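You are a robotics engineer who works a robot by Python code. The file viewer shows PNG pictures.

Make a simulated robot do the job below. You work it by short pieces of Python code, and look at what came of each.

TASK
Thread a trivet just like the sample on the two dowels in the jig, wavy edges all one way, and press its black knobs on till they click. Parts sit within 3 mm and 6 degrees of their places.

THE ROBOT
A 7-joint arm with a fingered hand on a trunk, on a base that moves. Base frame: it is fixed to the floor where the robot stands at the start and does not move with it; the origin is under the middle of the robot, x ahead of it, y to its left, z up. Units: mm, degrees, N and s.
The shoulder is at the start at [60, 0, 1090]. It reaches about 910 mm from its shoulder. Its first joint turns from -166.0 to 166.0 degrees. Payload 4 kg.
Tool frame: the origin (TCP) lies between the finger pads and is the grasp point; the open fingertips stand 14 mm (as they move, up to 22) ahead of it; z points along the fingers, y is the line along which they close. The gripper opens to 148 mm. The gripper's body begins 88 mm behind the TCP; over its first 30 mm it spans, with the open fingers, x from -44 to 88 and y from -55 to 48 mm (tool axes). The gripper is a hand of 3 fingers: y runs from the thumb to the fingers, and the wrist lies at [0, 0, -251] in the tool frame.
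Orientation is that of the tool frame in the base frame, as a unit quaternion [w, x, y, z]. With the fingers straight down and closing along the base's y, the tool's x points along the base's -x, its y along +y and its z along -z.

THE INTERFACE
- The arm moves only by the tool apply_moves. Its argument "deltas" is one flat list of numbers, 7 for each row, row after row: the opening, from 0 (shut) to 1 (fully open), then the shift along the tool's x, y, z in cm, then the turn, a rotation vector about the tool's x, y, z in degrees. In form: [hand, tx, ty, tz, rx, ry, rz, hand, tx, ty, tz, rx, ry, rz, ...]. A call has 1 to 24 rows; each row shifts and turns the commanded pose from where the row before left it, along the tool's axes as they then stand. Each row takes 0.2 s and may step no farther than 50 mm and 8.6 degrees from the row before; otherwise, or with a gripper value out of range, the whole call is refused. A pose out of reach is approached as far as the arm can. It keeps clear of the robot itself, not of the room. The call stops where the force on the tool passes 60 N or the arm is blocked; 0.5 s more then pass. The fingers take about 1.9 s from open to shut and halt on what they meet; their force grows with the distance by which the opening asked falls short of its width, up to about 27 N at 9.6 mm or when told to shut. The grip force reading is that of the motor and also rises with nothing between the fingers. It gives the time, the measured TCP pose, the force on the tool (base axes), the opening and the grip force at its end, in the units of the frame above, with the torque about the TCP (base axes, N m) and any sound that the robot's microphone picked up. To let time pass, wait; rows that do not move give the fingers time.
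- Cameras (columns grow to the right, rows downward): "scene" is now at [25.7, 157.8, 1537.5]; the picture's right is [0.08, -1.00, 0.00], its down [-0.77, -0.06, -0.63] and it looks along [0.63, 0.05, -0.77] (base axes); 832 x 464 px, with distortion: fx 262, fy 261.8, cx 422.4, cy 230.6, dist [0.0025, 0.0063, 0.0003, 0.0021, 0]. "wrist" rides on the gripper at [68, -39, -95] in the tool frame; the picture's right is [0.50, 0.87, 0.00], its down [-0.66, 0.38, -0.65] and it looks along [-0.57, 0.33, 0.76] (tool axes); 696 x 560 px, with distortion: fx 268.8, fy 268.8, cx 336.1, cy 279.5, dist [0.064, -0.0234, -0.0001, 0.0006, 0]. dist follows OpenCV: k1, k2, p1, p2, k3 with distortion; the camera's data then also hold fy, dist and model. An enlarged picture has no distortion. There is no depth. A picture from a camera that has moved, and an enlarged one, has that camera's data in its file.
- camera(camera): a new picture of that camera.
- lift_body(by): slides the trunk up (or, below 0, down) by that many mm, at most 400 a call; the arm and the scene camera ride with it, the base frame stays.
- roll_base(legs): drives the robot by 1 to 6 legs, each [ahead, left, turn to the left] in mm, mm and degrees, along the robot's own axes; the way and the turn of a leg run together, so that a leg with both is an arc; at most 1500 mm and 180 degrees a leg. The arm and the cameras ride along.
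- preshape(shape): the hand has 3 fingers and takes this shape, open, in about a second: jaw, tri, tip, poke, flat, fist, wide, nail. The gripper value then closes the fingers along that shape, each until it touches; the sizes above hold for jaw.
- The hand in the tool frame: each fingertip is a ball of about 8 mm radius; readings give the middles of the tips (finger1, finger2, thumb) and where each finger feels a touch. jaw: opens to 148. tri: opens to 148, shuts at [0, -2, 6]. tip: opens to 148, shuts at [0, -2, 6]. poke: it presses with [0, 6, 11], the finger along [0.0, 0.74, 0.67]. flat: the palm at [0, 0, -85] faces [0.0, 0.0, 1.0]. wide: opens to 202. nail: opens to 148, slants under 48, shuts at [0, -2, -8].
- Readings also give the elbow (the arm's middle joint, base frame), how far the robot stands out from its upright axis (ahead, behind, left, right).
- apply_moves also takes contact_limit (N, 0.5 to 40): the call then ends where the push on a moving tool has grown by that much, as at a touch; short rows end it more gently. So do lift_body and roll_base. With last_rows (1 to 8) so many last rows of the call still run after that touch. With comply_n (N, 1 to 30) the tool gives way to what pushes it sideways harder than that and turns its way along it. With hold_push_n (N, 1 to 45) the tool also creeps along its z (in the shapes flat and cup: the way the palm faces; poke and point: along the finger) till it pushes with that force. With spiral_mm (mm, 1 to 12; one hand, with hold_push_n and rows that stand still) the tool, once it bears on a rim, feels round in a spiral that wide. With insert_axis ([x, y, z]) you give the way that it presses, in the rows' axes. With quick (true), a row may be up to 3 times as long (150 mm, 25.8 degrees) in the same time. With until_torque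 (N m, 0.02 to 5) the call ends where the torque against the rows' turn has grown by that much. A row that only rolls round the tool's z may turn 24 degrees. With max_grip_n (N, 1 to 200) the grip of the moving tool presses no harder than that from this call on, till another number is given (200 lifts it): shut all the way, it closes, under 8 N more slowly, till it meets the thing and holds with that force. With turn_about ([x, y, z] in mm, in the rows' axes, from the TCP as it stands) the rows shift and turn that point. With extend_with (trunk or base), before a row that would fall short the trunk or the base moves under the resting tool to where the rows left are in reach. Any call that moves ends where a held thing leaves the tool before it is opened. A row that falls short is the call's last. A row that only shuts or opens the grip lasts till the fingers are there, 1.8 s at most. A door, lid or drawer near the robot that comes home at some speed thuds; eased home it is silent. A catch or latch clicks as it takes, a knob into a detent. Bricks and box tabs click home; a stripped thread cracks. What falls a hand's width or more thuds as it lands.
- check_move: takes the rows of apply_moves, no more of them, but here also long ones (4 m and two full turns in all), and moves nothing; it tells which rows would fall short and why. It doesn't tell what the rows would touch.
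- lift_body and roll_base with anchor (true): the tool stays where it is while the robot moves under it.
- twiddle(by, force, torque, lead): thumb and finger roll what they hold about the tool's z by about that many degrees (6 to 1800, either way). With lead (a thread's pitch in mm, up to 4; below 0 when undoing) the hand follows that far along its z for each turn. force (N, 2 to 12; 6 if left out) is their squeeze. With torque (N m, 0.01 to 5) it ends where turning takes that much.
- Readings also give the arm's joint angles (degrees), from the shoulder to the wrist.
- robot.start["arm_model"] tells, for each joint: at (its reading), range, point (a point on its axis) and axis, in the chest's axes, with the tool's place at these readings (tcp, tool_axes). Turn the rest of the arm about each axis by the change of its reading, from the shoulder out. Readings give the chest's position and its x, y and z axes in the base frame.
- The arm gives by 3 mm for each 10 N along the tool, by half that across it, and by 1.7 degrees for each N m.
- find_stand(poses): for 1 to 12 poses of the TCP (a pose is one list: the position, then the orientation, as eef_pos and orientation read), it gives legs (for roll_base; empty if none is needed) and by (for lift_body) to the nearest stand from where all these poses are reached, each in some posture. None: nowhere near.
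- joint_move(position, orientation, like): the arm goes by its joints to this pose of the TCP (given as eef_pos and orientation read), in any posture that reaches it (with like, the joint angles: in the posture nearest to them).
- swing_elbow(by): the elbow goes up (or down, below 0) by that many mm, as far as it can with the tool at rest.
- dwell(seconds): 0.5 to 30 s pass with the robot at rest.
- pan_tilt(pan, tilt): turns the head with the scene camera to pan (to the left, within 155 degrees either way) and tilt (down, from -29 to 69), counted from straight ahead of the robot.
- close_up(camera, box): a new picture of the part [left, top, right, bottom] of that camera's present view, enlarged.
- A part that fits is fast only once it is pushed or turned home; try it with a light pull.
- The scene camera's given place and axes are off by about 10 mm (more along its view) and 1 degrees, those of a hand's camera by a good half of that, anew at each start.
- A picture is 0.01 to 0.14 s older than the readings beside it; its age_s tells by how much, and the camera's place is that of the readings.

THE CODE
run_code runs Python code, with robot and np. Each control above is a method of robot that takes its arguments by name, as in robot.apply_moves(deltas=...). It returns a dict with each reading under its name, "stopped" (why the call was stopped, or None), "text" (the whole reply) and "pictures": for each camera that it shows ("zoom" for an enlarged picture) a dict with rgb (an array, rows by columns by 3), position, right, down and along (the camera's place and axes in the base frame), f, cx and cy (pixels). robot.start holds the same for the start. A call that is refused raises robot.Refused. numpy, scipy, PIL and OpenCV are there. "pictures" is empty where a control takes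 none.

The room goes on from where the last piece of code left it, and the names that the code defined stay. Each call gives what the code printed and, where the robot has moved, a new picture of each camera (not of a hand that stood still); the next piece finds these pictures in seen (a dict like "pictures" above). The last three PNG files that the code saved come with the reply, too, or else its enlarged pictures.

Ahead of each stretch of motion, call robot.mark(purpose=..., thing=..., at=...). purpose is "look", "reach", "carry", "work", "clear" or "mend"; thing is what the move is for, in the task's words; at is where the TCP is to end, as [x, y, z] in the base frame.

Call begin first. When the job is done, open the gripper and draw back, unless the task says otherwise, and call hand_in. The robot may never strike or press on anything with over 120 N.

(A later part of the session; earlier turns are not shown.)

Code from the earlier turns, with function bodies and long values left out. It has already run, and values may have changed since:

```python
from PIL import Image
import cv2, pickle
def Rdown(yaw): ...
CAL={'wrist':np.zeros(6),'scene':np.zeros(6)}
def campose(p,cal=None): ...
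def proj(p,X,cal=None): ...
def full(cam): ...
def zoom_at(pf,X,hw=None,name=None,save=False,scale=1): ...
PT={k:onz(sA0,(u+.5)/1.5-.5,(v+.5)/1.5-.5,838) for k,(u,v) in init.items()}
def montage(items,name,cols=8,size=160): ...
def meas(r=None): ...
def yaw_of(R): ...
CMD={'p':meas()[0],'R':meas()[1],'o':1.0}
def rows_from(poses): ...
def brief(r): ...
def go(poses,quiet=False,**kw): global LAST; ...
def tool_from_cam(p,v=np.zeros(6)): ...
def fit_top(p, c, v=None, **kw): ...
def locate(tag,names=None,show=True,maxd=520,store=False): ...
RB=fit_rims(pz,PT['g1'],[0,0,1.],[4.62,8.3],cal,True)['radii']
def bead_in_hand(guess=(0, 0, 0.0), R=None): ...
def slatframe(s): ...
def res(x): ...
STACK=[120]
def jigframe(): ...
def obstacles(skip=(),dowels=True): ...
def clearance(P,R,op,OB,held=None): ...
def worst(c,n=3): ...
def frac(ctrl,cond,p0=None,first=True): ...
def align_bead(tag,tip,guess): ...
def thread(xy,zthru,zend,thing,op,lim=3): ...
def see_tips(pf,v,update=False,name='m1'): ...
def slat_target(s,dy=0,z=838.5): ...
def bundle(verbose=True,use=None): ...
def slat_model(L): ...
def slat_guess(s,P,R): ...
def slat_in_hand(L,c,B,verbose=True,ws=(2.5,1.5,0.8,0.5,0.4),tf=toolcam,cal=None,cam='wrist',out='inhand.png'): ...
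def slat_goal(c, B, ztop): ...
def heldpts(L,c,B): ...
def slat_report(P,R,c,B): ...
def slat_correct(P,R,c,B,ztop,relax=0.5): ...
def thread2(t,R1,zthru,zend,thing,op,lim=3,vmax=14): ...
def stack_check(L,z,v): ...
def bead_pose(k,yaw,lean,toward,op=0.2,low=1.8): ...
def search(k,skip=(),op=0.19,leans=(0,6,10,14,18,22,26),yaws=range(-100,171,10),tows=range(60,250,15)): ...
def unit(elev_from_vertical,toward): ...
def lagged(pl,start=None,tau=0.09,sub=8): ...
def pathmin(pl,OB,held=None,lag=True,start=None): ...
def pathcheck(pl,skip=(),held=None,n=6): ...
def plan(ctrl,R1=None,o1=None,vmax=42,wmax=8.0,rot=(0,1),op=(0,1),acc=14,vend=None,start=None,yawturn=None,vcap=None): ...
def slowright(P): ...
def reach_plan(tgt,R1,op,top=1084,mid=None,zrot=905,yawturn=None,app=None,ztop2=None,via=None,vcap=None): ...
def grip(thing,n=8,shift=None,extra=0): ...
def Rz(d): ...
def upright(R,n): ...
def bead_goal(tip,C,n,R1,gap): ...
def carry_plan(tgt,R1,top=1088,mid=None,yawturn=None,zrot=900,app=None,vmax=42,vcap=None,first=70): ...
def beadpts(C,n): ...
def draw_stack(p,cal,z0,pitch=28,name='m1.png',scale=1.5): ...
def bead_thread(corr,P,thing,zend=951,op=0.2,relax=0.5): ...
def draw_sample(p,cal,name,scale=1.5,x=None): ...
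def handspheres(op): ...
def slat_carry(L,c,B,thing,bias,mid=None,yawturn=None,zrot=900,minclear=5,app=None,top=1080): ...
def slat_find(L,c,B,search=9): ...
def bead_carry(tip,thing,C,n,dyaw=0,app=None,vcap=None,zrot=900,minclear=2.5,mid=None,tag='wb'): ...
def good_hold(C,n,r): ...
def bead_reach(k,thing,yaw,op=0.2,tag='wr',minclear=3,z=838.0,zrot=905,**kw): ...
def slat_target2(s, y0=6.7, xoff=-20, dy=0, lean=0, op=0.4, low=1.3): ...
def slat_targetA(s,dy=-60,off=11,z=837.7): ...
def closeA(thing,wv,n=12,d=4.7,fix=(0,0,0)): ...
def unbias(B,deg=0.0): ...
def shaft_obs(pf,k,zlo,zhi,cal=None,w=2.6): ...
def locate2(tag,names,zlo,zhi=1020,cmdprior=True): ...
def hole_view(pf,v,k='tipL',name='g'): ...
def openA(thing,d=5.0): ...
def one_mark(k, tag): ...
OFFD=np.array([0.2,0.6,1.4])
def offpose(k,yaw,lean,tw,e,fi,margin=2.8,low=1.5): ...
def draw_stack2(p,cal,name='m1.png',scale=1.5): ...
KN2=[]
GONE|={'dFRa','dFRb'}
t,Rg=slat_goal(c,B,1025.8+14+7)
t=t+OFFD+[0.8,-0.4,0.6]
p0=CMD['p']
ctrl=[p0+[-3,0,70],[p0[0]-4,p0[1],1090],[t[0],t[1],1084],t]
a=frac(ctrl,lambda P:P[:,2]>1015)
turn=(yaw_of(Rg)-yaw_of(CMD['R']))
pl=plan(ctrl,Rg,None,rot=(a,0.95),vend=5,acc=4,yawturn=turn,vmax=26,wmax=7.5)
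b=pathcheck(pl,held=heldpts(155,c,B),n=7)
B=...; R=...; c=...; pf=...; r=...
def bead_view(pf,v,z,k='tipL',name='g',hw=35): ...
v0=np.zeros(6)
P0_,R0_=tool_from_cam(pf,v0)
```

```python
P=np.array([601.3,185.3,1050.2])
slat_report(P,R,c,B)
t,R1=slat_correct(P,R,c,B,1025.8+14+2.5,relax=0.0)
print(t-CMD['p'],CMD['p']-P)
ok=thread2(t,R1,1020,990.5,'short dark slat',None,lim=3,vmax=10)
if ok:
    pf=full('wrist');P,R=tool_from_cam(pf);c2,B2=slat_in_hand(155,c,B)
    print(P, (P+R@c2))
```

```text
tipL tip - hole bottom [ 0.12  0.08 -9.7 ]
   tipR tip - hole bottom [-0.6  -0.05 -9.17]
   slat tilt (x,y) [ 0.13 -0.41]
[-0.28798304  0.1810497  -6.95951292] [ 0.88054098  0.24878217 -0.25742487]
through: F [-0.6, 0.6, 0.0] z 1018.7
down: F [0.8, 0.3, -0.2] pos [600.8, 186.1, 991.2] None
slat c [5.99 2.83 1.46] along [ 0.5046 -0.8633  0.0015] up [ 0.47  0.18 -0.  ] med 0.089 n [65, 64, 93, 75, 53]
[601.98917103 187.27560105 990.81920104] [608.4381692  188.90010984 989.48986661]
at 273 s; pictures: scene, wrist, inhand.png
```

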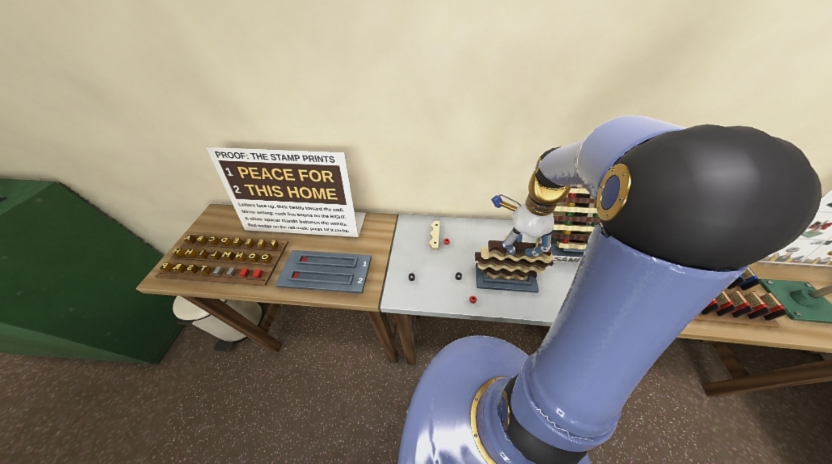

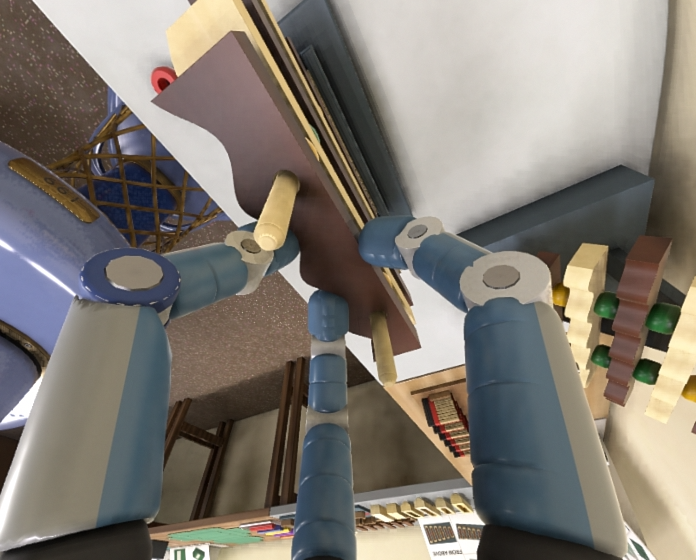

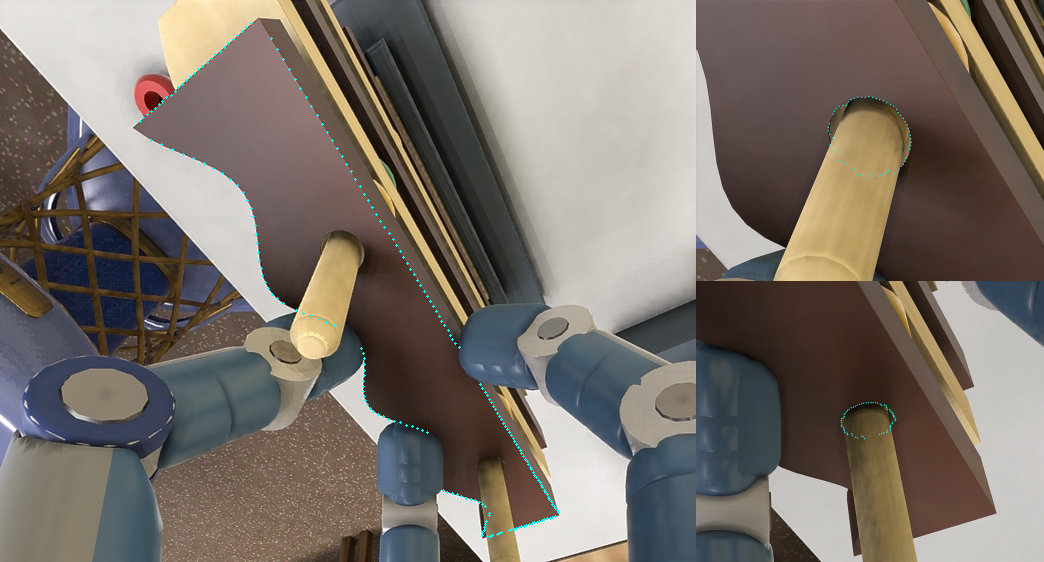

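```python
r=openA('short dark slat')
STACK.append(155)
for k in('r1','r4'):
    OB=obstacles([k]);print(k)
    for yaw in range(-70,121,10):
        cl={}
        for z in (838,860,890,920,950):
            for kk,d in clearance(np.array([*PT[k][:2],z]),Rdown(yaw),0.2,OB).items():
                if d<cl.get(kk,(1e9,))[0]:cl[kk]=(round(float(d),1),z)
        print('  ',yaw,sorted([(v_,kk) for kk,v_ in cl.items()])[:3])
```

```text
t 274.9 stop: None pos [597.  185.8 990.7] yaw -50.5 err [0.  0.9 0.2] [0.06 0.12 0.36] F [0.3, 0.2, 0.6] gap 58.3 gf 0.0
   tips [[31.6, 17.8, 6.0], [-30.8, 18.3, 5.6], [0.7, -35.7, 4.9]] j [3.4, 9.5, -6.7, 119.4, 1.7, 50.2, 50.2] elbow [318.9, 187.0, 1415.0] chest z 1090.1
   > joints allow a turn about the tool's z of: [130.0, -230.0]
r1
   -70 [((3.3, 838), 'fing-jig'), ((4.5, 860), 'fing-stack'), ((15.6, 838), 'palm-stack')]
   -60 [((4.2, 838), 'fing-jig'), ((5.5, 860), 'fing-stack'), ((8.4, 890), 'palm-stack')]
   -50 [((3.2, 838), 'palm-stack'), ((7.4, 838), 'fing-jig'), ((9.9, 860), 'fing-stack')]
   -40 [((7.1, 860), 'palm-stack'), ((11.6, 890), 'fing-stack'), ((12.0, 838), 'fing-jig')]
   -30 [((8.5, 838), 'palm-stack'), ((17.1, 838), 'fing-jig'), ((17.3, 890), 'fing-stack')]
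   -20 [((14.8, 838), 'palm-stack'), ((21.8, 838), 'fing-jig'), ((25.0, 890), 'fing-stack')]
   -10 [((20.2, 838), 'palm-stack'), ((25.0, 838), 'fing-jig'), ((28.1, 838), 'fing-k2')]
   0 [((19.6, 838), 'fing-jig'), ((19.6, 838), 'palm-stack'), ((31.4, 838), 'fing-k2')]
   10 [((14.7, 838), 'fing-jig'), ((16.7, 838), 'palm-stack'), ((29.4, 860), 'fing-stack')]
   20 [((10.5, 838), 'fing-jig'), ((11.6, 838), 'palm-stack'), ((22.0, 860), 'fing-stack')]
   30 [((4.7, 838), 'palm-stack'), ((7.4, 838), 'fing-jig'), ((14.0, 860), 'fing-stack')]
   40 [((4.4, 838), 'palm-stack'), ((5.0, 838), 'fing-jig'), ((7.7, 860), 'fing-stack')]
   50 [((3.3, 838), 'fing-jig'), ((4.5, 860), 'fing-stack'), ((9.7, 838), 'palm-stack')]
   60 [((4.2, 838), 'fing-jig'), ((5.5, 860), 'fing-stack'), ((11.2, 838), 'palm-stack')]
   70 [((7.4, 838), 'fing-jig'), ((9.9, 860), 'fing-stack'), ((18.8, 838), 'palm-stack')]
   80 [((11.6, 890), 'fing-stack'), ((12.0, 838), 'fing-jig'), ((24.2, 838), 'palm-stack')]
   90 [((17.1, 838), 'fing-jig'), ((17.3, 890), 'fing-stack'), ((23.6, 838), 'palm-stack')]
   100 [((20.7, 838), 'palm-stack'), ((21.8, 838), 'fing-jig'), ((25.0, 890), 'fing-stack')]
   110 [((15.6, 838), 'palm-stack'), ((25.0, 838), 'fing-jig'), ((28.1, 838), 'fing-k2')]
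   120 [((8.4, 890), 'palm-stack'), ((19.6, 838), 'fing-jig'), ((31.4, 838), 'fing-k2')]
r4
   -70 [((-7.6, 838), 'fing-lShort'), ((38.5, 950), 'wall'), ((72.3, 890), 'fing-stack')]
   -60 [((-6.5, 838), 'fing-lShort'), ((48.8, 838), 'wall'), ((74.8, 890), 'fing-stack')]
   -50 [((-4.6, 838), 'fing-lShort'), ((56.5, 950), 'wall'), ((79.4, 890), 'fing-stack')]
   -40 [((-3.1, 838), 'fing-lShort'), ((56.1, 950), 'wall'), ((84.4, 838), 'cam-lShort')]
   -30 [((-0.2, 838), 'fing-lShort'), ((55.7, 950), 'wall'), ((85.8, 838), 'cam-lShort')]
   -20 [((3.0, 838), 'fing-lShort'), ((57.3, 950), 'wall'), ((86.0, 838), 'cam-lShort')]
   -10 [((-0.9, 838), 'fing-lShort'), ((60.8, 950), 'wall'), ((85.1, 838), 'cam-lShort')]
   0 [((-3.6, 838), 'fing-lShort'), ((65.7, 838), 'wall'), ((85.1, 838), 'cam-lShort')]
   10 [((-4.8, 838), 'fing-lShort'), ((65.7, 838), 'wall'), ((85.4, 838), 'cam-lShort')]
   20 [((-6.7, 838), 'fing-lShort'), ((65.5, 838), 'wall'), ((79.3, 890), 'fing-stack')]
   30 [((-7.9, 838), 'fing-lShort'), ((60.3, 838), 'wall'), ((74.7, 890), 'fing-stack')]
   40 [((-8.1, 838), 'fing-lShort'), ((57.0, 838), 'wall'), ((72.3, 890), 'fing-stack')]
   50 [((-7.6, 838), 'fing-lShort'), ((55.6, 838), 'wall'), ((72.3, 890), 'fing-stack')]
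   60 [((-6.5, 838), 'fing-lShort'), ((56.2, 838), 'wall'), ((74.8, 890), 'fing-stack')]
   70 [((-4.6, 838), 'fing-lShort'), ((56.5, 950), 'wall'), ((64.2, 838), 'cam-stack')]
   80 [((-3.1, 838), 'fing-lShort'), ((51.4, 838), 'cam-stack'), ((57.4, 950), 'wall')]
   90 [((-0.2, 838), 'fing-lShort'), ((41.1, 838), 'cam-stack'), ((59.7, 838), 'wall')]
   100 [((3.0, 838), 'fing-lShort'), ((35.2, 838), 'cam-stack'), ((63.6, 950), 'wall')]
   110 [((-0.9, 838), 'fing-lShort'), ((35.2, 838), 'cam-stack'), ((65.7, 838), 'wall')]
   120 [((-3.6, 838), 'fing-lShort'), ((41.2, 838), 'cam-stack'), ((62.7, 950), 'wall')]
at 275 s; pictures: scene, wrist
```

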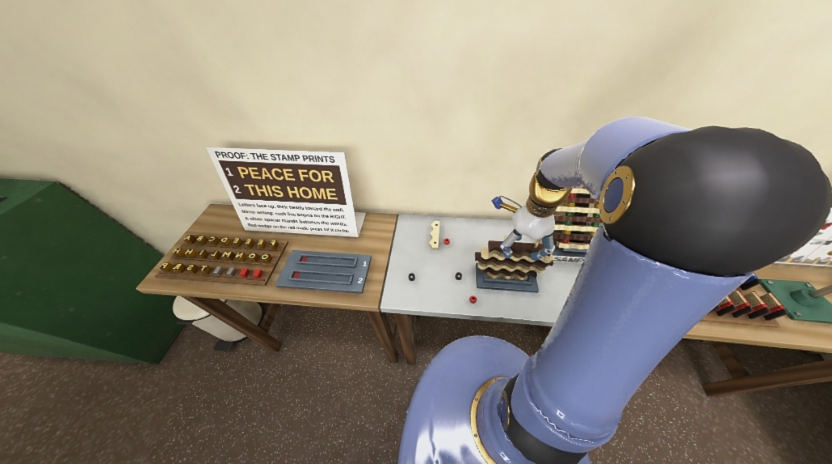

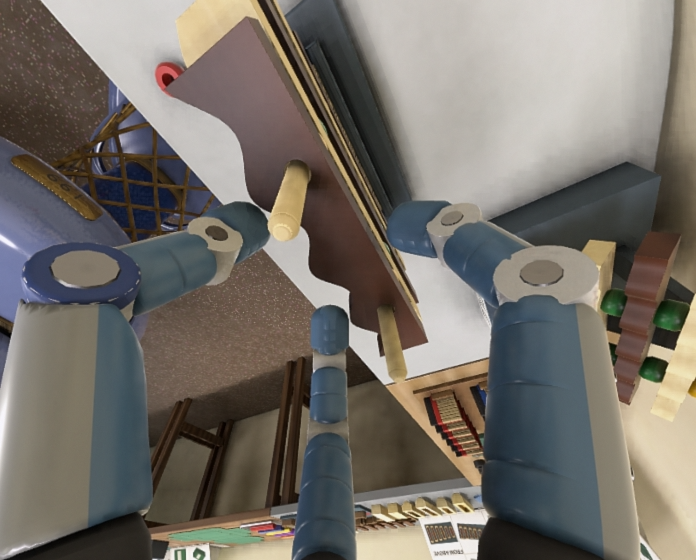

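```python
OFF=np.array([0.2,-0.2,0.0]);OFFD=np.array([0.5,0.0,-0.2])
P1=np.array([*PT['r1'][:2],838.0]);R1=Rdown(-8)
pl=reach_plan(P1+OFF,R1,0.2,zrot=990,top=1078);b=pathcheck(pl,['r1'],n=8)
txt=robot.check_move(deltas=rows_from(pl))['text'];print(txt)
if min(x[0] for k,x in b.items() if int(x[1].strip('~z'))<985 or int(x[1].strip('~z'))>1005)>5 and 'every row is in reach' in txt:
    robot.mark(purpose='reach',thing='red bead',at=list(P1))
    r=go(pl)
    Cb,Pg,Rg=one_mark('r1','wr1');print('bead - tcp',(Cb-Pg).round(2))
```

```text
15 rows; clearance [('fing-stack', 2.5, 'z993'), ('fing-dowel', 18.0, 'z1018'), ('palm-stack', 20.3, 'z874'), ('fing-jig', 24.0, 'z838'), ('fing-k2', 28.7, 'z838'), ('wrist-stack', 32.6, 'z838'), ('palm-dowel', 50.3, 'z956'), ('cam-dowel', 57.9, '~z990')]
every row is in reach
fingertips at the last pose, as now bent (base frame): [[529.0, 304.0, 832.0], [520.0, 241.0, 832.0], [471.0, 280.0, 833.0]]
t 278.2 stop: None pos [506.9 274.8 837.9] yaw -8.0 err [-0.4  0.7 -0.1] [-0.06  0.25 -0.03] F [1.0, 0.6, -0.7] gap 30.3 gf 0.0
   tips [[19.9, 11.1, 6.4], [-19.8, 10.4, 5.7], [-0.1, -22.9, 6.3]] j [-7.4, 22.8, 1.0, 139.5, -1.6, 17.9, 28.7] elbow [383.3, 228.7, 1384.1] chest z 1090.1
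   > joints allow a turn about the tool's z of: [210.0, -260.0]
bead seen at [507.29 274.31 836.1 ] tilt [-0.1  0. ] med 0.021 given tcp [506.99 272.78 837.51]
bead - tcp [ 0.3   1.54 -1.41]
at 278 s; pictures: scene, wrist, g.png
```

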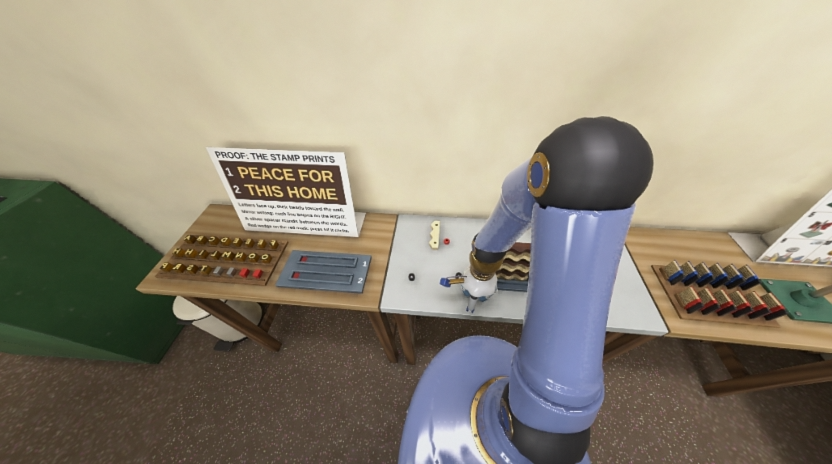

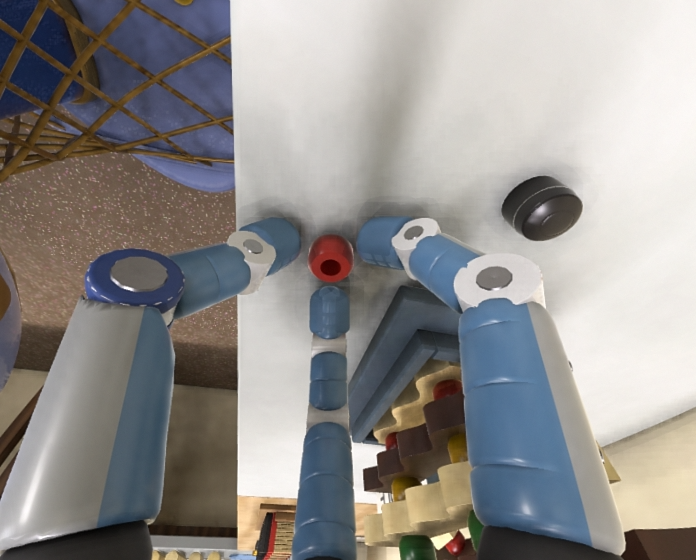

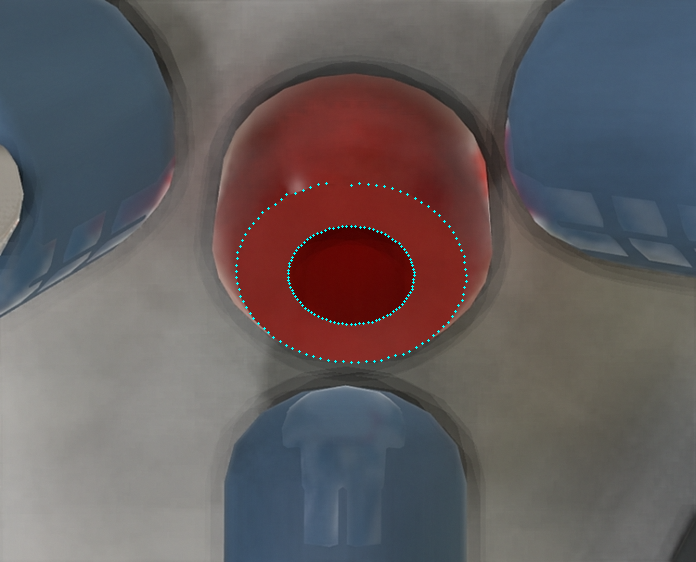

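```python
pf,v,P,R=locate('wr1',names=['r1'],show=False)
p=zoom_at(pf,PT['k2']-[0,0,9],name='kn_k2b',save=True);KN2.append(('k2',p,CAL['wrist']+v))
r=grip('red bead',8,extra=1)
GONE.add('r1')
C,n=bead_in_hand((0,0,1.0),CMD['R'])
if good_hold(C,n,r):
    out=bead_carry('tipR','red bead',C,n,dyaw=10,mid=[[CMD['p'][0]-3,CMD['p'][1],1088]])
    if out: corr,P,R,C,n=out
```

```text
wr1 n 1 res {'r1': 0.0} v [-0.17  0.2   0.   -0.   -0.   -0.  ]
   vision tcp [506.88 272.56 837.64] yaw -8.16 tilt [-0.24 -0.06] cmd-vis [0.43 1.53 0.36] read-vis [0.02 2.24 0.26]
t 279.6 stop: None pos [506.7 274.8 837.9] yaw -8.0 err [-0.6  0.7 -0.1] [-0.06  0.25 -0.03] F [-0.5, 0.9, -0.1] gap 17.4 gf 7.9
   tips [[11.3, 6.6, 4.3], [-11.3, 7.9, 4.8], [0.0, -16.1, 5.1]] j [-7.4, 22.8, 1.1, 139.6, -1.6, 17.8, 28.7] elbow [383.3, 228.7, 1384.1] chest z 1090.1
   > mean force: [0.28, -0.09, 0.19]
   > touch: [[8.5, 3.4, 6.4], [-7.1, 3.6, 4.2], [-0.5, -11.3, 5.5]]
   > joints allow a turn about the tool's z of: [210.0, -260.0]
bead top in tool [ 1.75 -1.25  0.54] tilt [-0.1 -2.7  0.1] med 0.020
15 rows; clearance [('held-dowel', 17.1, 'z1056'), ('fing-dowel', 18.1, 'z1056'), ('palm-stack', 20.3, 'z840'), ('fing-jig', 25.4, '~z838'), ('held-jig', 32.1, 'z846'), ('wrist-stack', 32.6, '~z838')]
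t 283.1 stop: None pos [ 616.5  146.8 1057.3] yaw 1.9 err [0.5 0.8 1.2] [ 0.03  0.19 -0.06] F [-0.5, 0.0, 0.5] gap 17.4 gf 8.0
   tips [[12.8, 6.0, 5.2], [-11.4, 5.3, 4.8], [0.2, -17.4, 5.2]] j [5.8, 10.6, -10.5, 105.3, 1.6, 67.2, -7.9] elbow [321.7, 177.1, 1415.5] chest z 1090.1
   > touch: [[10.9, 4.1, 5.7], [-5.8, 3.2, 4.9], [-0.3, -11.3, 5.1]]
   > joints allow a turn about the tool's z of: [180.0, -170.0]
wb n 0 res {} v [0. 0. 0. 0. 0. 0.]
   vision tcp [ 617.41  144.81 1057.44] yaw 1.88 tilt [-2.93 -0.06] cmd-vis [-1.38  1.15 -1.36] read-vis [-0.91  1.99 -0.14]
bead top in tool [ 3.54 -1.81  1.6 ] tilt [2.5 1.4 0. ] med 0.025
tip seen [ 616.29  150.38 1025.79] r 2.08 n 58 map [ 614.19  147.66 1025.79]
corr [ 1.09  2.48 -0.  ] gap above tip 16.2
at 283 s; pictures: scene, wrist, kn_k2b.png, inhand.png
```

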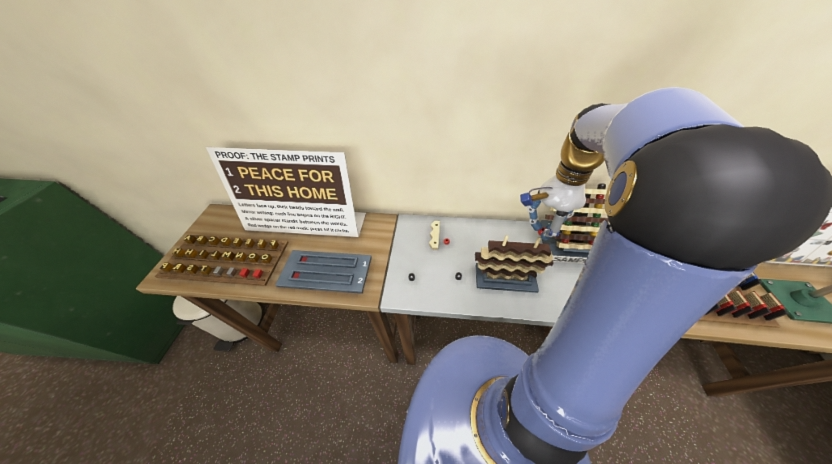

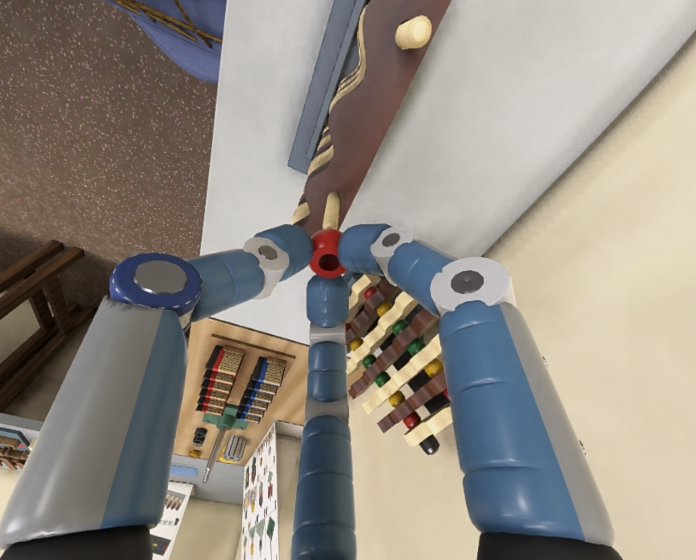

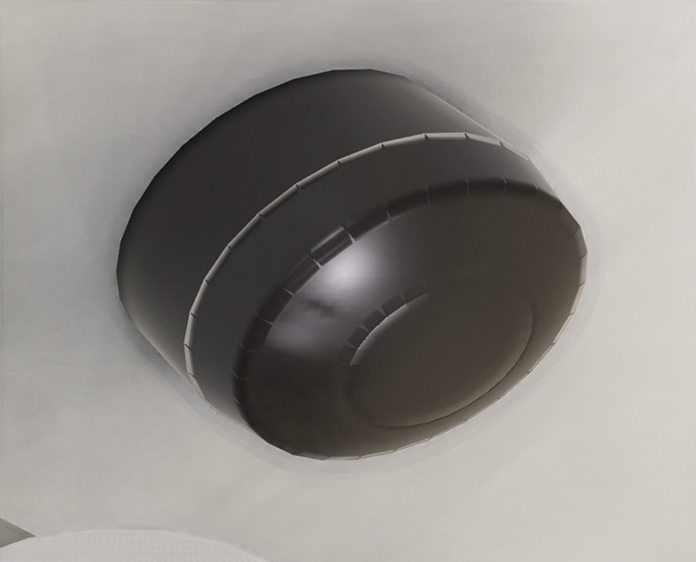

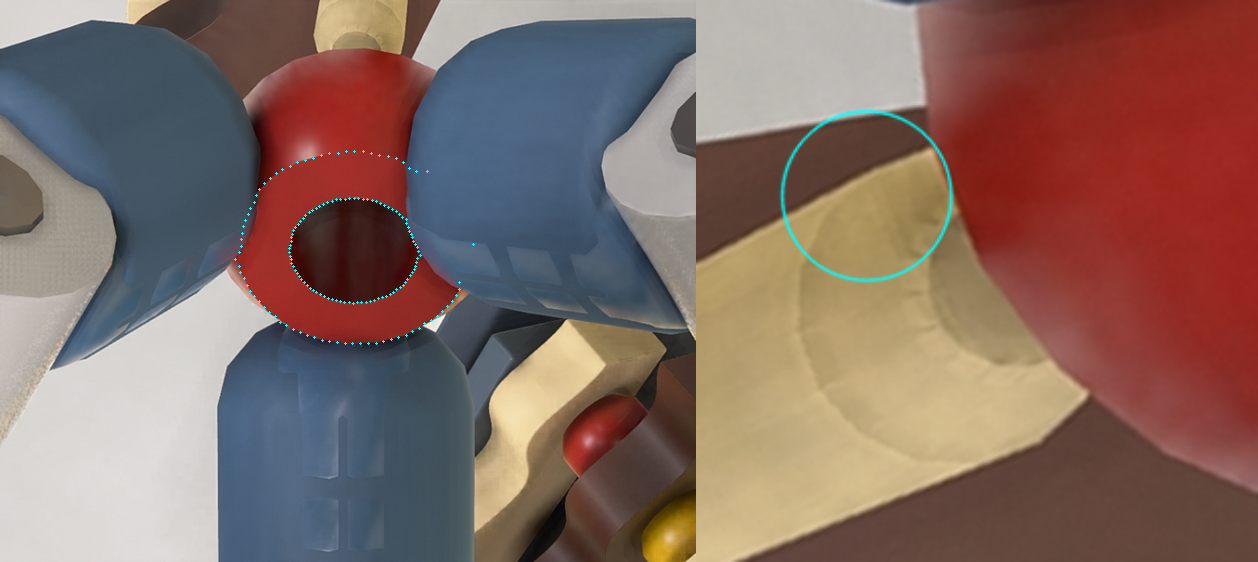

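```python
pf=full('wrist');v0=np.zeros(6);P,R=tool_from_cam(pf)
g=np.array([614.34,146.6,1025.8]);p=zoom_at(pf,g,hw=40)
fR=fit_top(p,g,v0,search=0.5,rr=(2.2,2.2),res=0.05);print(fR['P'],fR['r'],fR['n'])
p=zoom_at(pf,PT['tipL'],hw=40);fL=fit_top(p,PT['tipL'],v0,search=3,rr=(2.1,2.3),res=0.05);print(fL['P']-PT['tipL'],fL['r'],fL['n'])
montage([('R',fR['vis']),('L',fL['vis'])],'m1',2,350)
C,n=bead_in_hand(C,R)
print('W',P+R@(C-n*9),'up',np.degrees((R@n)[:2]))
```

```text
[ 614.22069603  146.64635063 1025.8       ] 2.202362374539145 62
[ 0.18165502 -0.49828188  0.        ] 2.4612081501134853 72
bead top in tool [ 3.51 -1.79  1.65] tilt [2.5 1.4 0. ] med 0.021
W [ 615.2188016   147.86000804 1046.90137927] up [1.29035148 2.56418163]
at 283 s; pictures: m1.png, inhand.png
```

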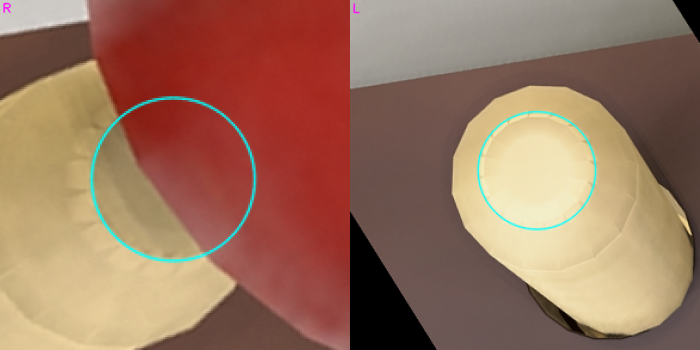

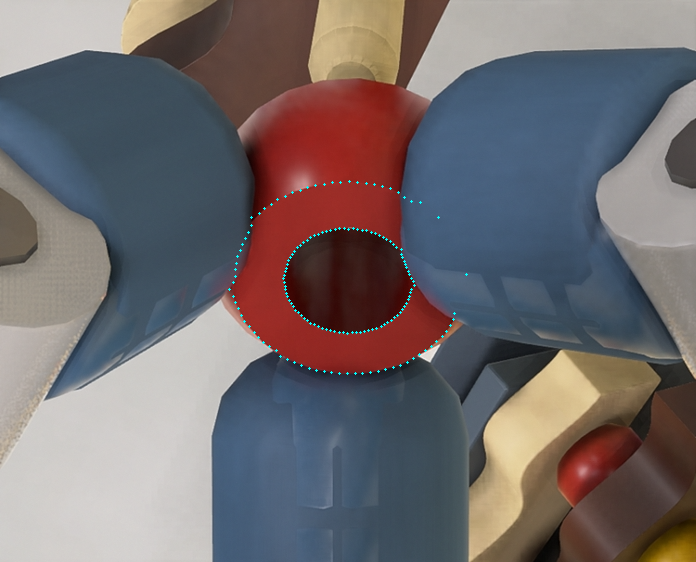

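```python
R1=upright(R,n)@R.T@CMD['R']
Wn=P+upright(R,n)@(C-n*9)
corr=(np.array([614.2,146.75,0])-Wn)*[1,1,0];print(corr)
t=CMD['p']+corr+[0.3,-0.1,0]
robot.mark(purpose='carry',thing='red bead',at=[t[0],t[1],1004.5])
z0=CMD['p'][2]
r=go([(np.array([t[0],t[1],z]),R1,0.0) for z in (z0-3,z0-8,z0-13,z0-18,z0-23,z0-28,1022)],contact_limit=3,max_grip_n=6)
C2,n2=bead_in_hand(C,R1) if r['stopped'] else (None,None)
```

```text
[-1.25515227 -1.57968322 -0.        ]
t 284.9 stop: None pos [ 616.2  146.  1022.2] yaw 2.0 err [1.1 1.7 0.2] [-0.08  0.06 -0.11] F [-0.1, -0.1, 0.0] gap 16.5 gf 4.3
   tips [[12.9, 4.9, 5.1], [-12.4, 6.6, 4.9], [-0.1, -13.3, 4.1]] j [7.4, 11.8, -10.6, 110.2, 4.9, 60.0, -11.5] elbow [329.9, 177.0, 1409.1] chest z 1090.1
   > touch: [[9.6, 3.9, 4.0], [-7.0, 3.8, 5.0], [0.6, -10.0, 4.0]]
   > joints allow a turn about the tool's z of: [190.0, -170.0]
at 285 s; pictures: scene, wrist
```

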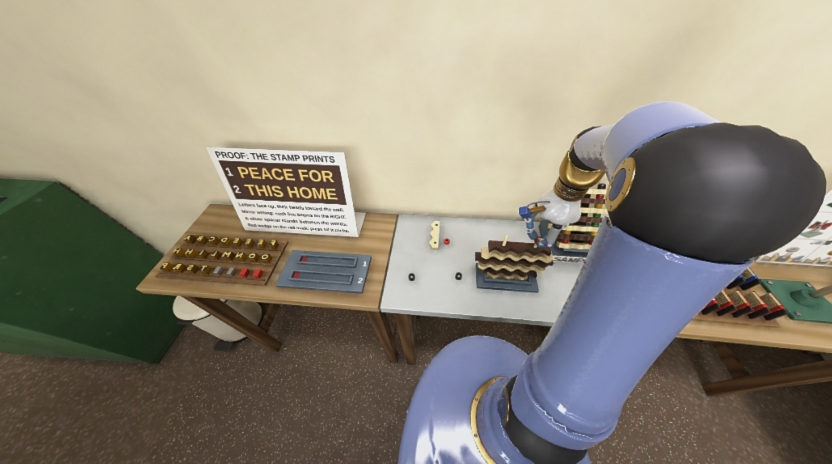

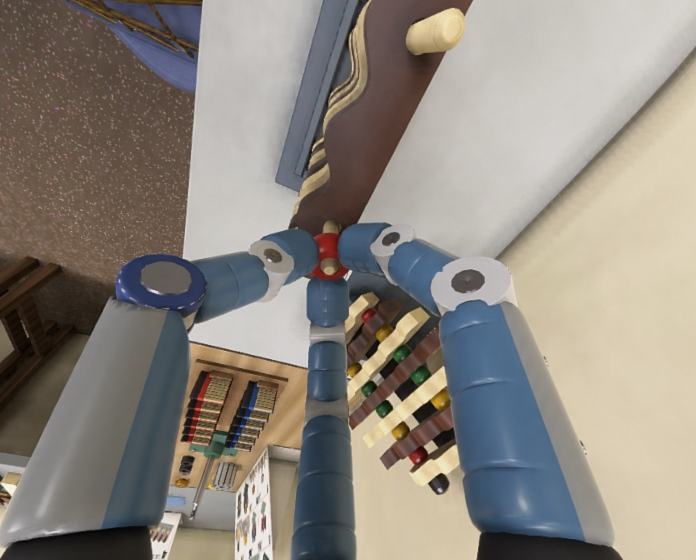

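```python
t=CMD['p'].copy();t[2]=1005.5
r=go(plan([t],vmax=10,acc=5),quiet=True);print(r['force'],r['eef_pos'],r['stopped'])
robot.mark(purpose='clear',thing='red bead',at=list(CMD['p']))
r=go([(CMD['p'],CMD['R'],0.2)])
OB=obstacles(['r4'])
c_,e_,w_=slatframe('lShort')
for op in (0.18,0.2):
  for d in (0,1.5,2.5):
    for yaw in (-23,-21,-19):
        print(op,d,yaw,worst(clearance(np.array([*(PT['r4']-w_*d)[:2],838.]),Rdown(yaw),op,OB),1))
```

```text
[-0.9, 0.1, -0.7] [615.9, 144.9, 1006.2] None
t 287.4 stop: None pos [ 615.9  144.9 1006.3] yaw 1.9 err [0.8 0.6 0.8] [-0.24  0.06 -0.19] F [-0.3, 0.0, -0.4] gap 28.9 gf 0.0
   tips [[20.2, 10.7, 5.7], [-18.5, 11.4, 6.6], [0.0, -23.5, 6.2]] j [7.5, 13.0, -10.5, 111.8, 5.3, 57.2, -11.9] elbow [335.8, 175.0, 1408.2] chest z 1090.1
   > mean force: [-0.12, -0.06, -0.08]
   > joints allow a turn about the tool's z of: [240.0, -170.0]
0.18 0 -23 [('fing-lShort', 3.3)]
0.18 0 -21 [('fing-lShort', 4.1)]
0.18 0 -19 [('fing-lShort', 3.2)]
0.18 1.5 -23 [('fing-lShort', 4.5)]
0.18 1.5 -21 [('fing-lShort', 5.2)]
0.18 1.5 -19 [('fing-lShort', 4.5)]
0.18 2.5 -23 [('fing-lShort', 5.2)]
0.18 2.5 -21 [('fing-lShort', 6.0)]
0.18 2.5 -19 [('fing-lShort', 5.2)]
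0.2 0 -23 [('fing-lShort', 2.6)]
0.2 0 -21 [('fing-lShort', 3.5)]
0.2 0 -19 [('fing-lShort', 2.6)]
0.2 1.5 -23 [('fing-lShort', 4.0)]
0.2 1.5 -21 [('fing-lShort', 4.8)]
0.2 1.5 -19 [('fing-lShort', 3.9)]
0.2 2.5 -23 [('fing-lShort', 4.7)]
0.2 2.5 -21 [('fing-lShort', 5.5)]
0.2 2.5 -19 [('fing-lShort', 4.7)]
at 287 s; pictures: scene, wrist
```

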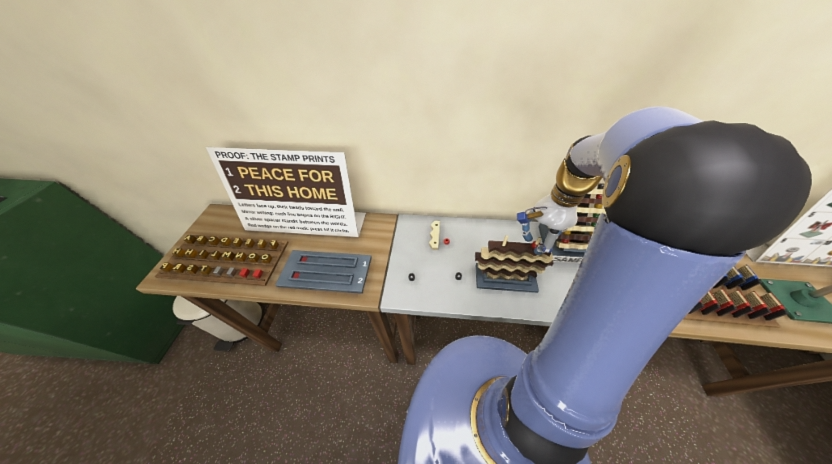

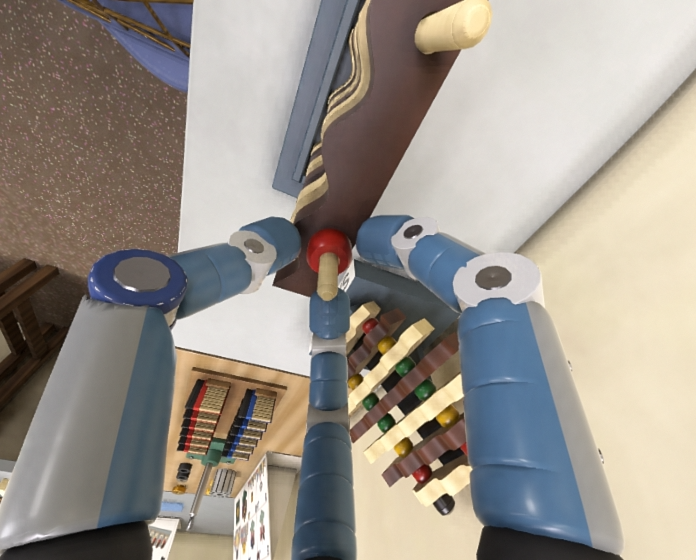

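```python
P1=np.array([*(PT['r4']-w_*1.3)[:2],838.0]);R1=Rdown(-21)
pl=reach_plan(P1+[0.2,-0.3,0.0],R1,0.2,zrot=930,top=1082);b=pathcheck(pl,['r4'],n=8)
txt=robot.check_move(deltas=rows_from(pl))['text'];print(txt)
if min(x[0] for k,x in b.items())>3 and 'every row is in reach' in txt:
    robot.mark(purpose='reach',thing='red bead',at=list(P1))
    r=go(pl)
    Cb,Pg,Rg=one_mark('r4','wr4');print('bead - tcp',(Cb-Pg).round(2))
```

```text
16 rows; clearance [('fing-stack', 3.4, '~z1006'), ('fing-lShort', 4.7, 'z838'), ('fing-dowel', 7.8, '~z1034'), ('wall', 57.1, '~z838'), ('palm-dowel', 65.5, '~z1006'), ('cam-dowel', 70.0, '~z1006'), ('cam-lShort', 85.8, 'z838'), ('wrist-dowel', 92.5, '~z1006')]
every row is in reach
fingertips at the last pose, as now bent (base frame): [[715.0, 403.0, 832.0], [701.0, 366.0, 832.0], [676.0, 396.0, 832.0]]
t 291.0 stop: None pos [696.8 388.1 837.9] yaw -21.0 err [-1.3  1.2 -0.1] [-0.04  0.25 -0.03] F [0.0, 0.0, -0.6] gap 29.1 gf 0.1
   tips [[20.2, 10.7, 5.7], [-18.5, 11.4, 6.6], [0.0, -23.5, 6.2]] j [-16.2, 46.0, -4.1, 90.5, 4.3, 43.9, 41.9] elbow [465.3, 296.5, 1296.9] chest z 1090.1
   > joints allow a turn about the tool's z of: [170.0, -260.0]
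bead seen at [697.67 388.48 836.72] tilt [-0.   0.1] med 0.019 given tcp [696.94 387.48 838.16]
bead - tcp [ 0.74  0.99 -1.44]
at 291 s; pictures: scene, wrist, g.png
```

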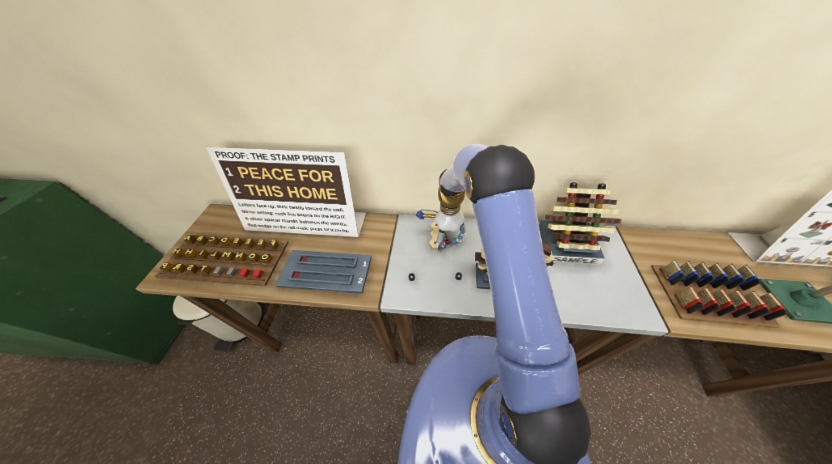

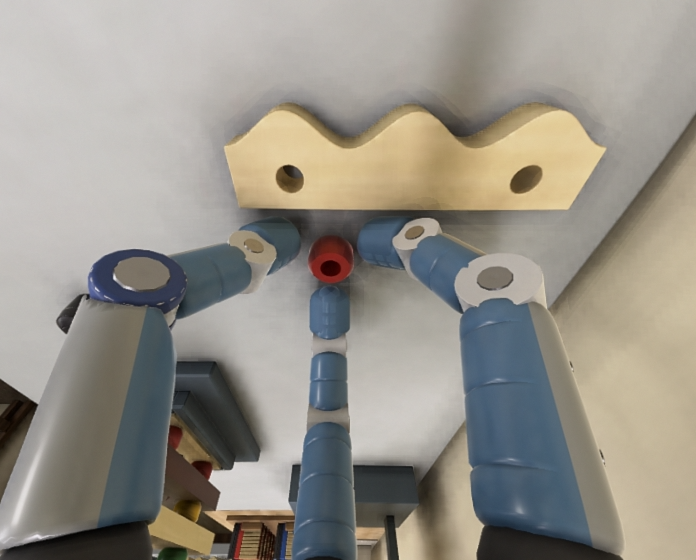

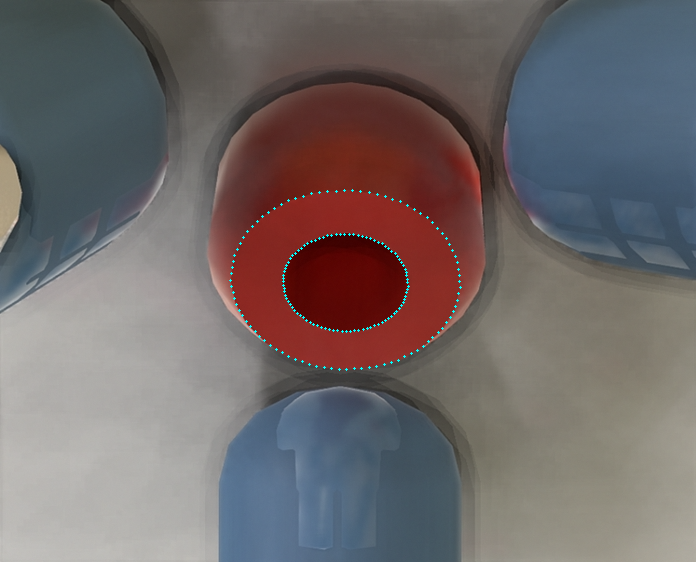

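```python
r=grip('red bead',7,extra=2)
GONE.add('r4')
C,n=bead_in_hand((0,0,1.0),CMD['R'])
if good_hold(C,n,r):
    OFFD=np.array([0.0,-0.2,2.2])
    out=bead_carry('tipL','red bead',C,n,dyaw=0)
    OFFD=np.array([0.0,-0.2,-0.4])
    if out: corr,P,R,C,n=out
```

```text
t 292.4 stop: None pos [696.8 388.  838.1] yaw -21.0 err [-1.3  1.1  0.1] [-0.04  0.25 -0.03] F [-0.6, 0.5, 1.4] gap 16.1 gf 7.2
   tips [[14.1, 7.4, 5.9], [-14.0, 7.6, 4.9], [0.2, -14.1, 5.1]] j [-16.2, 45.9, -4.1, 90.6, 4.3, 43.9, 41.9] elbow [465.3, 296.5, 1296.9] chest z 1090.0
   > mean force: [0.0, -0.07, 0.37]
   > touch: [[8.8, 5.5, 6.8], [-8.2, 7.3, 5.7], [0.8, -7.9, 4.4]]
   > joints allow a turn about the tool's z of: [170.0, -260.0]
bead top in tool [0.55 1.43 0.87] tilt [0.7 0.2 0. ] med 0.022
16 rows; clearance [('fing-lShort', 7.5, '~z838'), ('held-dowel', 19.4, 'z1058'), ('held-lShort', 19.7, '~z838'), ('fing-dowel', 20.9, 'z1058'), ('wall', 57.1, '~z921'), ('cam-lShort', 86.1, '~z838')]
t 296.1 stop: None pos [ 600.2  226.4 1058.5] yaw -20.9 err [ 0.6  0.  -0.4] [0.33 0.16 0.13] F [-0.9, -0.3, 0.1] gap 16.1 gf 6.5
   tips [[14.1, 7.4, 5.9], [-14.0, 7.6, 4.9], [0.2, -14.1, 5.1]] j [-6.4, 5.6, -10.8, 110.9, 2.2, 63.1, 26.3] elbow [291.9, 190.9, 1421.4] chest z 1090.1
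   > touch: [[8.7, 5.7, 5.3], [-8.7, 5.6, 4.4], [-0.5, -8.1, 5.9]]
   > joints allow a turn about the tool's z of: [140.0, -200.0]
wb n 0 res {} v [0. 0. 0. 0. 0. 0.]
   vision tcp [ 600.32  225.86 1058.82] yaw -20.86 tilt [0.36 1.05] cmd-vis [-0.74  0.51  0.09] read-vis [-0.12  0.54 -0.32]
bead top in tool [0.65 2.32 0.72] tilt [0.6 0.4 0. ] med 0.022
tip seen [ 601.47  226.14 1025.86] r 2.22 n 68 map [ 601.12  226.59 1025.86]
corr [-1.15  0.55 -0.  ] gap above tip 18.3
at 296 s; pictures: scene, wrist, inhand.png
```

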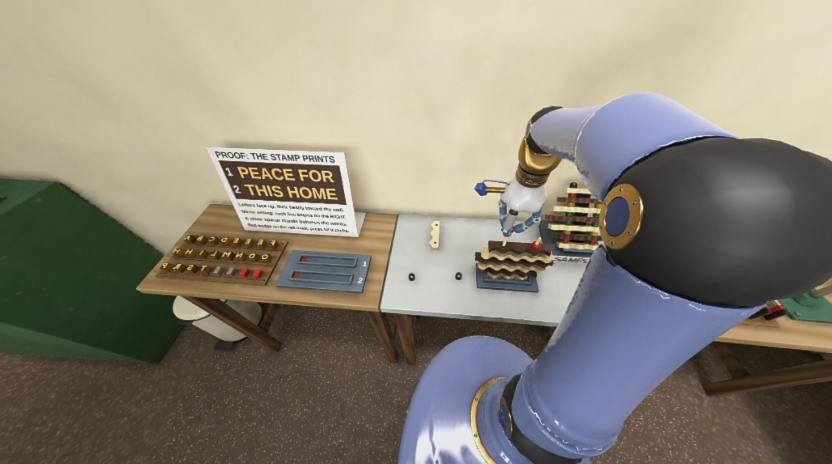

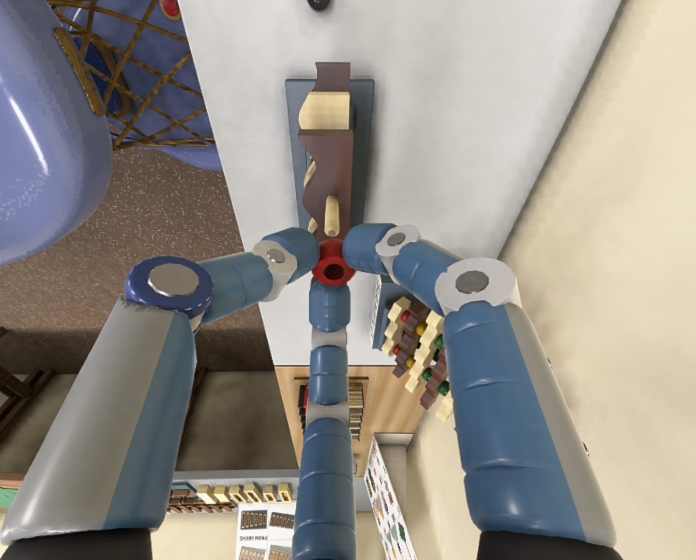

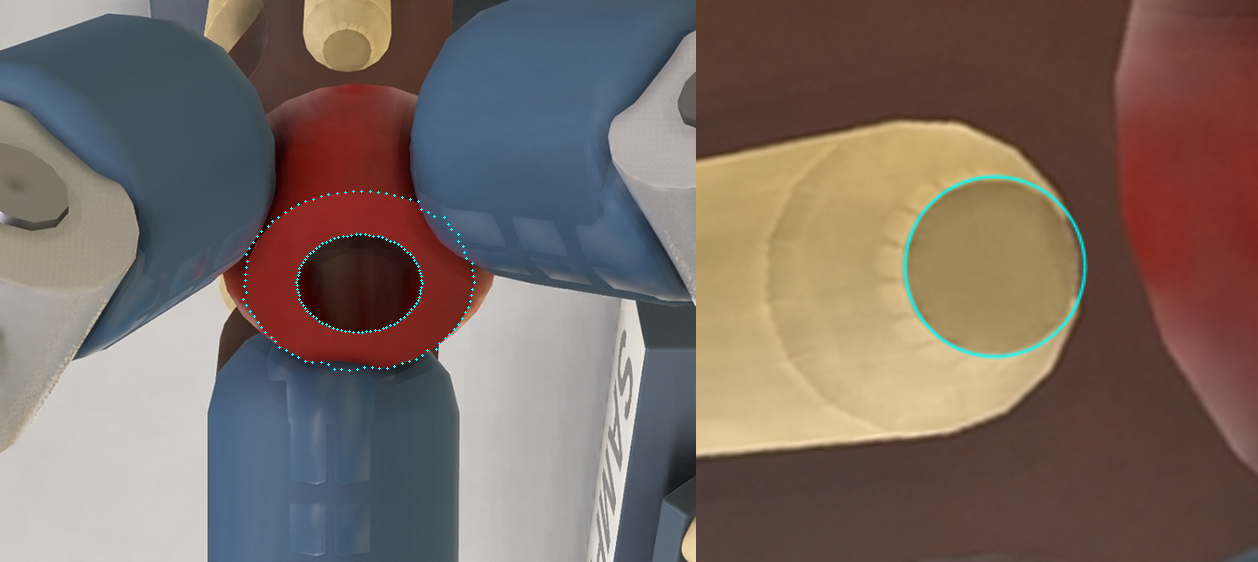

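```python
ok=bead_thread(corr,P,'red bead',zend=1005,relax=0.0)
OB=obstacles(['lShort'])
for dy in(-60,60,180):
    P1,R1,wv=slat_targetA('lShort',dy=dy)
    print(dy,P1.round(1),round(yaw_of(R1),1),worst(clearance(P1,R1,0.38,OB),3))
```

```text
through: F [1.1, 0.7, 0.7] z 1023.5
down: F [-0.3, 0.8, 0.5] pos [599.0, 226.6, 1003.3] None
t 300.6 stop: None pos [ 598.8  226.4 1003.4] yaw -20.9 err [ 0.4 -0.5 -1.6] [0.33 0.16 0.13] F [-0.2, 0.1, 0.6] gap 28.2 gf 0.1
   tips [[19.6, 11.0, 5.5], [-20.0, 10.5, 6.2], [0.6, -21.9, 6.1]] j [-5.9, 9.5, -10.6, 116.8, 3.2, 53.5, 25.2] elbow [313.6, 199.5, 1414.7] chest z 1090.1
   > mean force: [0.12, 0.27, -0.05]
   > joints allow a turn about the tool's z of: [150.0, -200.0]
-60 [715.7 441.9 837.7] -141.0 [('wall', 3.7), ('fing-k1', 113.0), ('fing-jig', 133.9)]
60 [715.7 441.9 837.7] -21.0 [('wall', 30.5), ('fing-k1', 113.0), ('fing-jig', 133.9)]
180 [715.7 441.9 837.7] 99.0 [('wall', 33.0), ('cam-stack', 90.4), ('fing-k1', 113.0)]
at 301 s; pictures: scene, wrist
```

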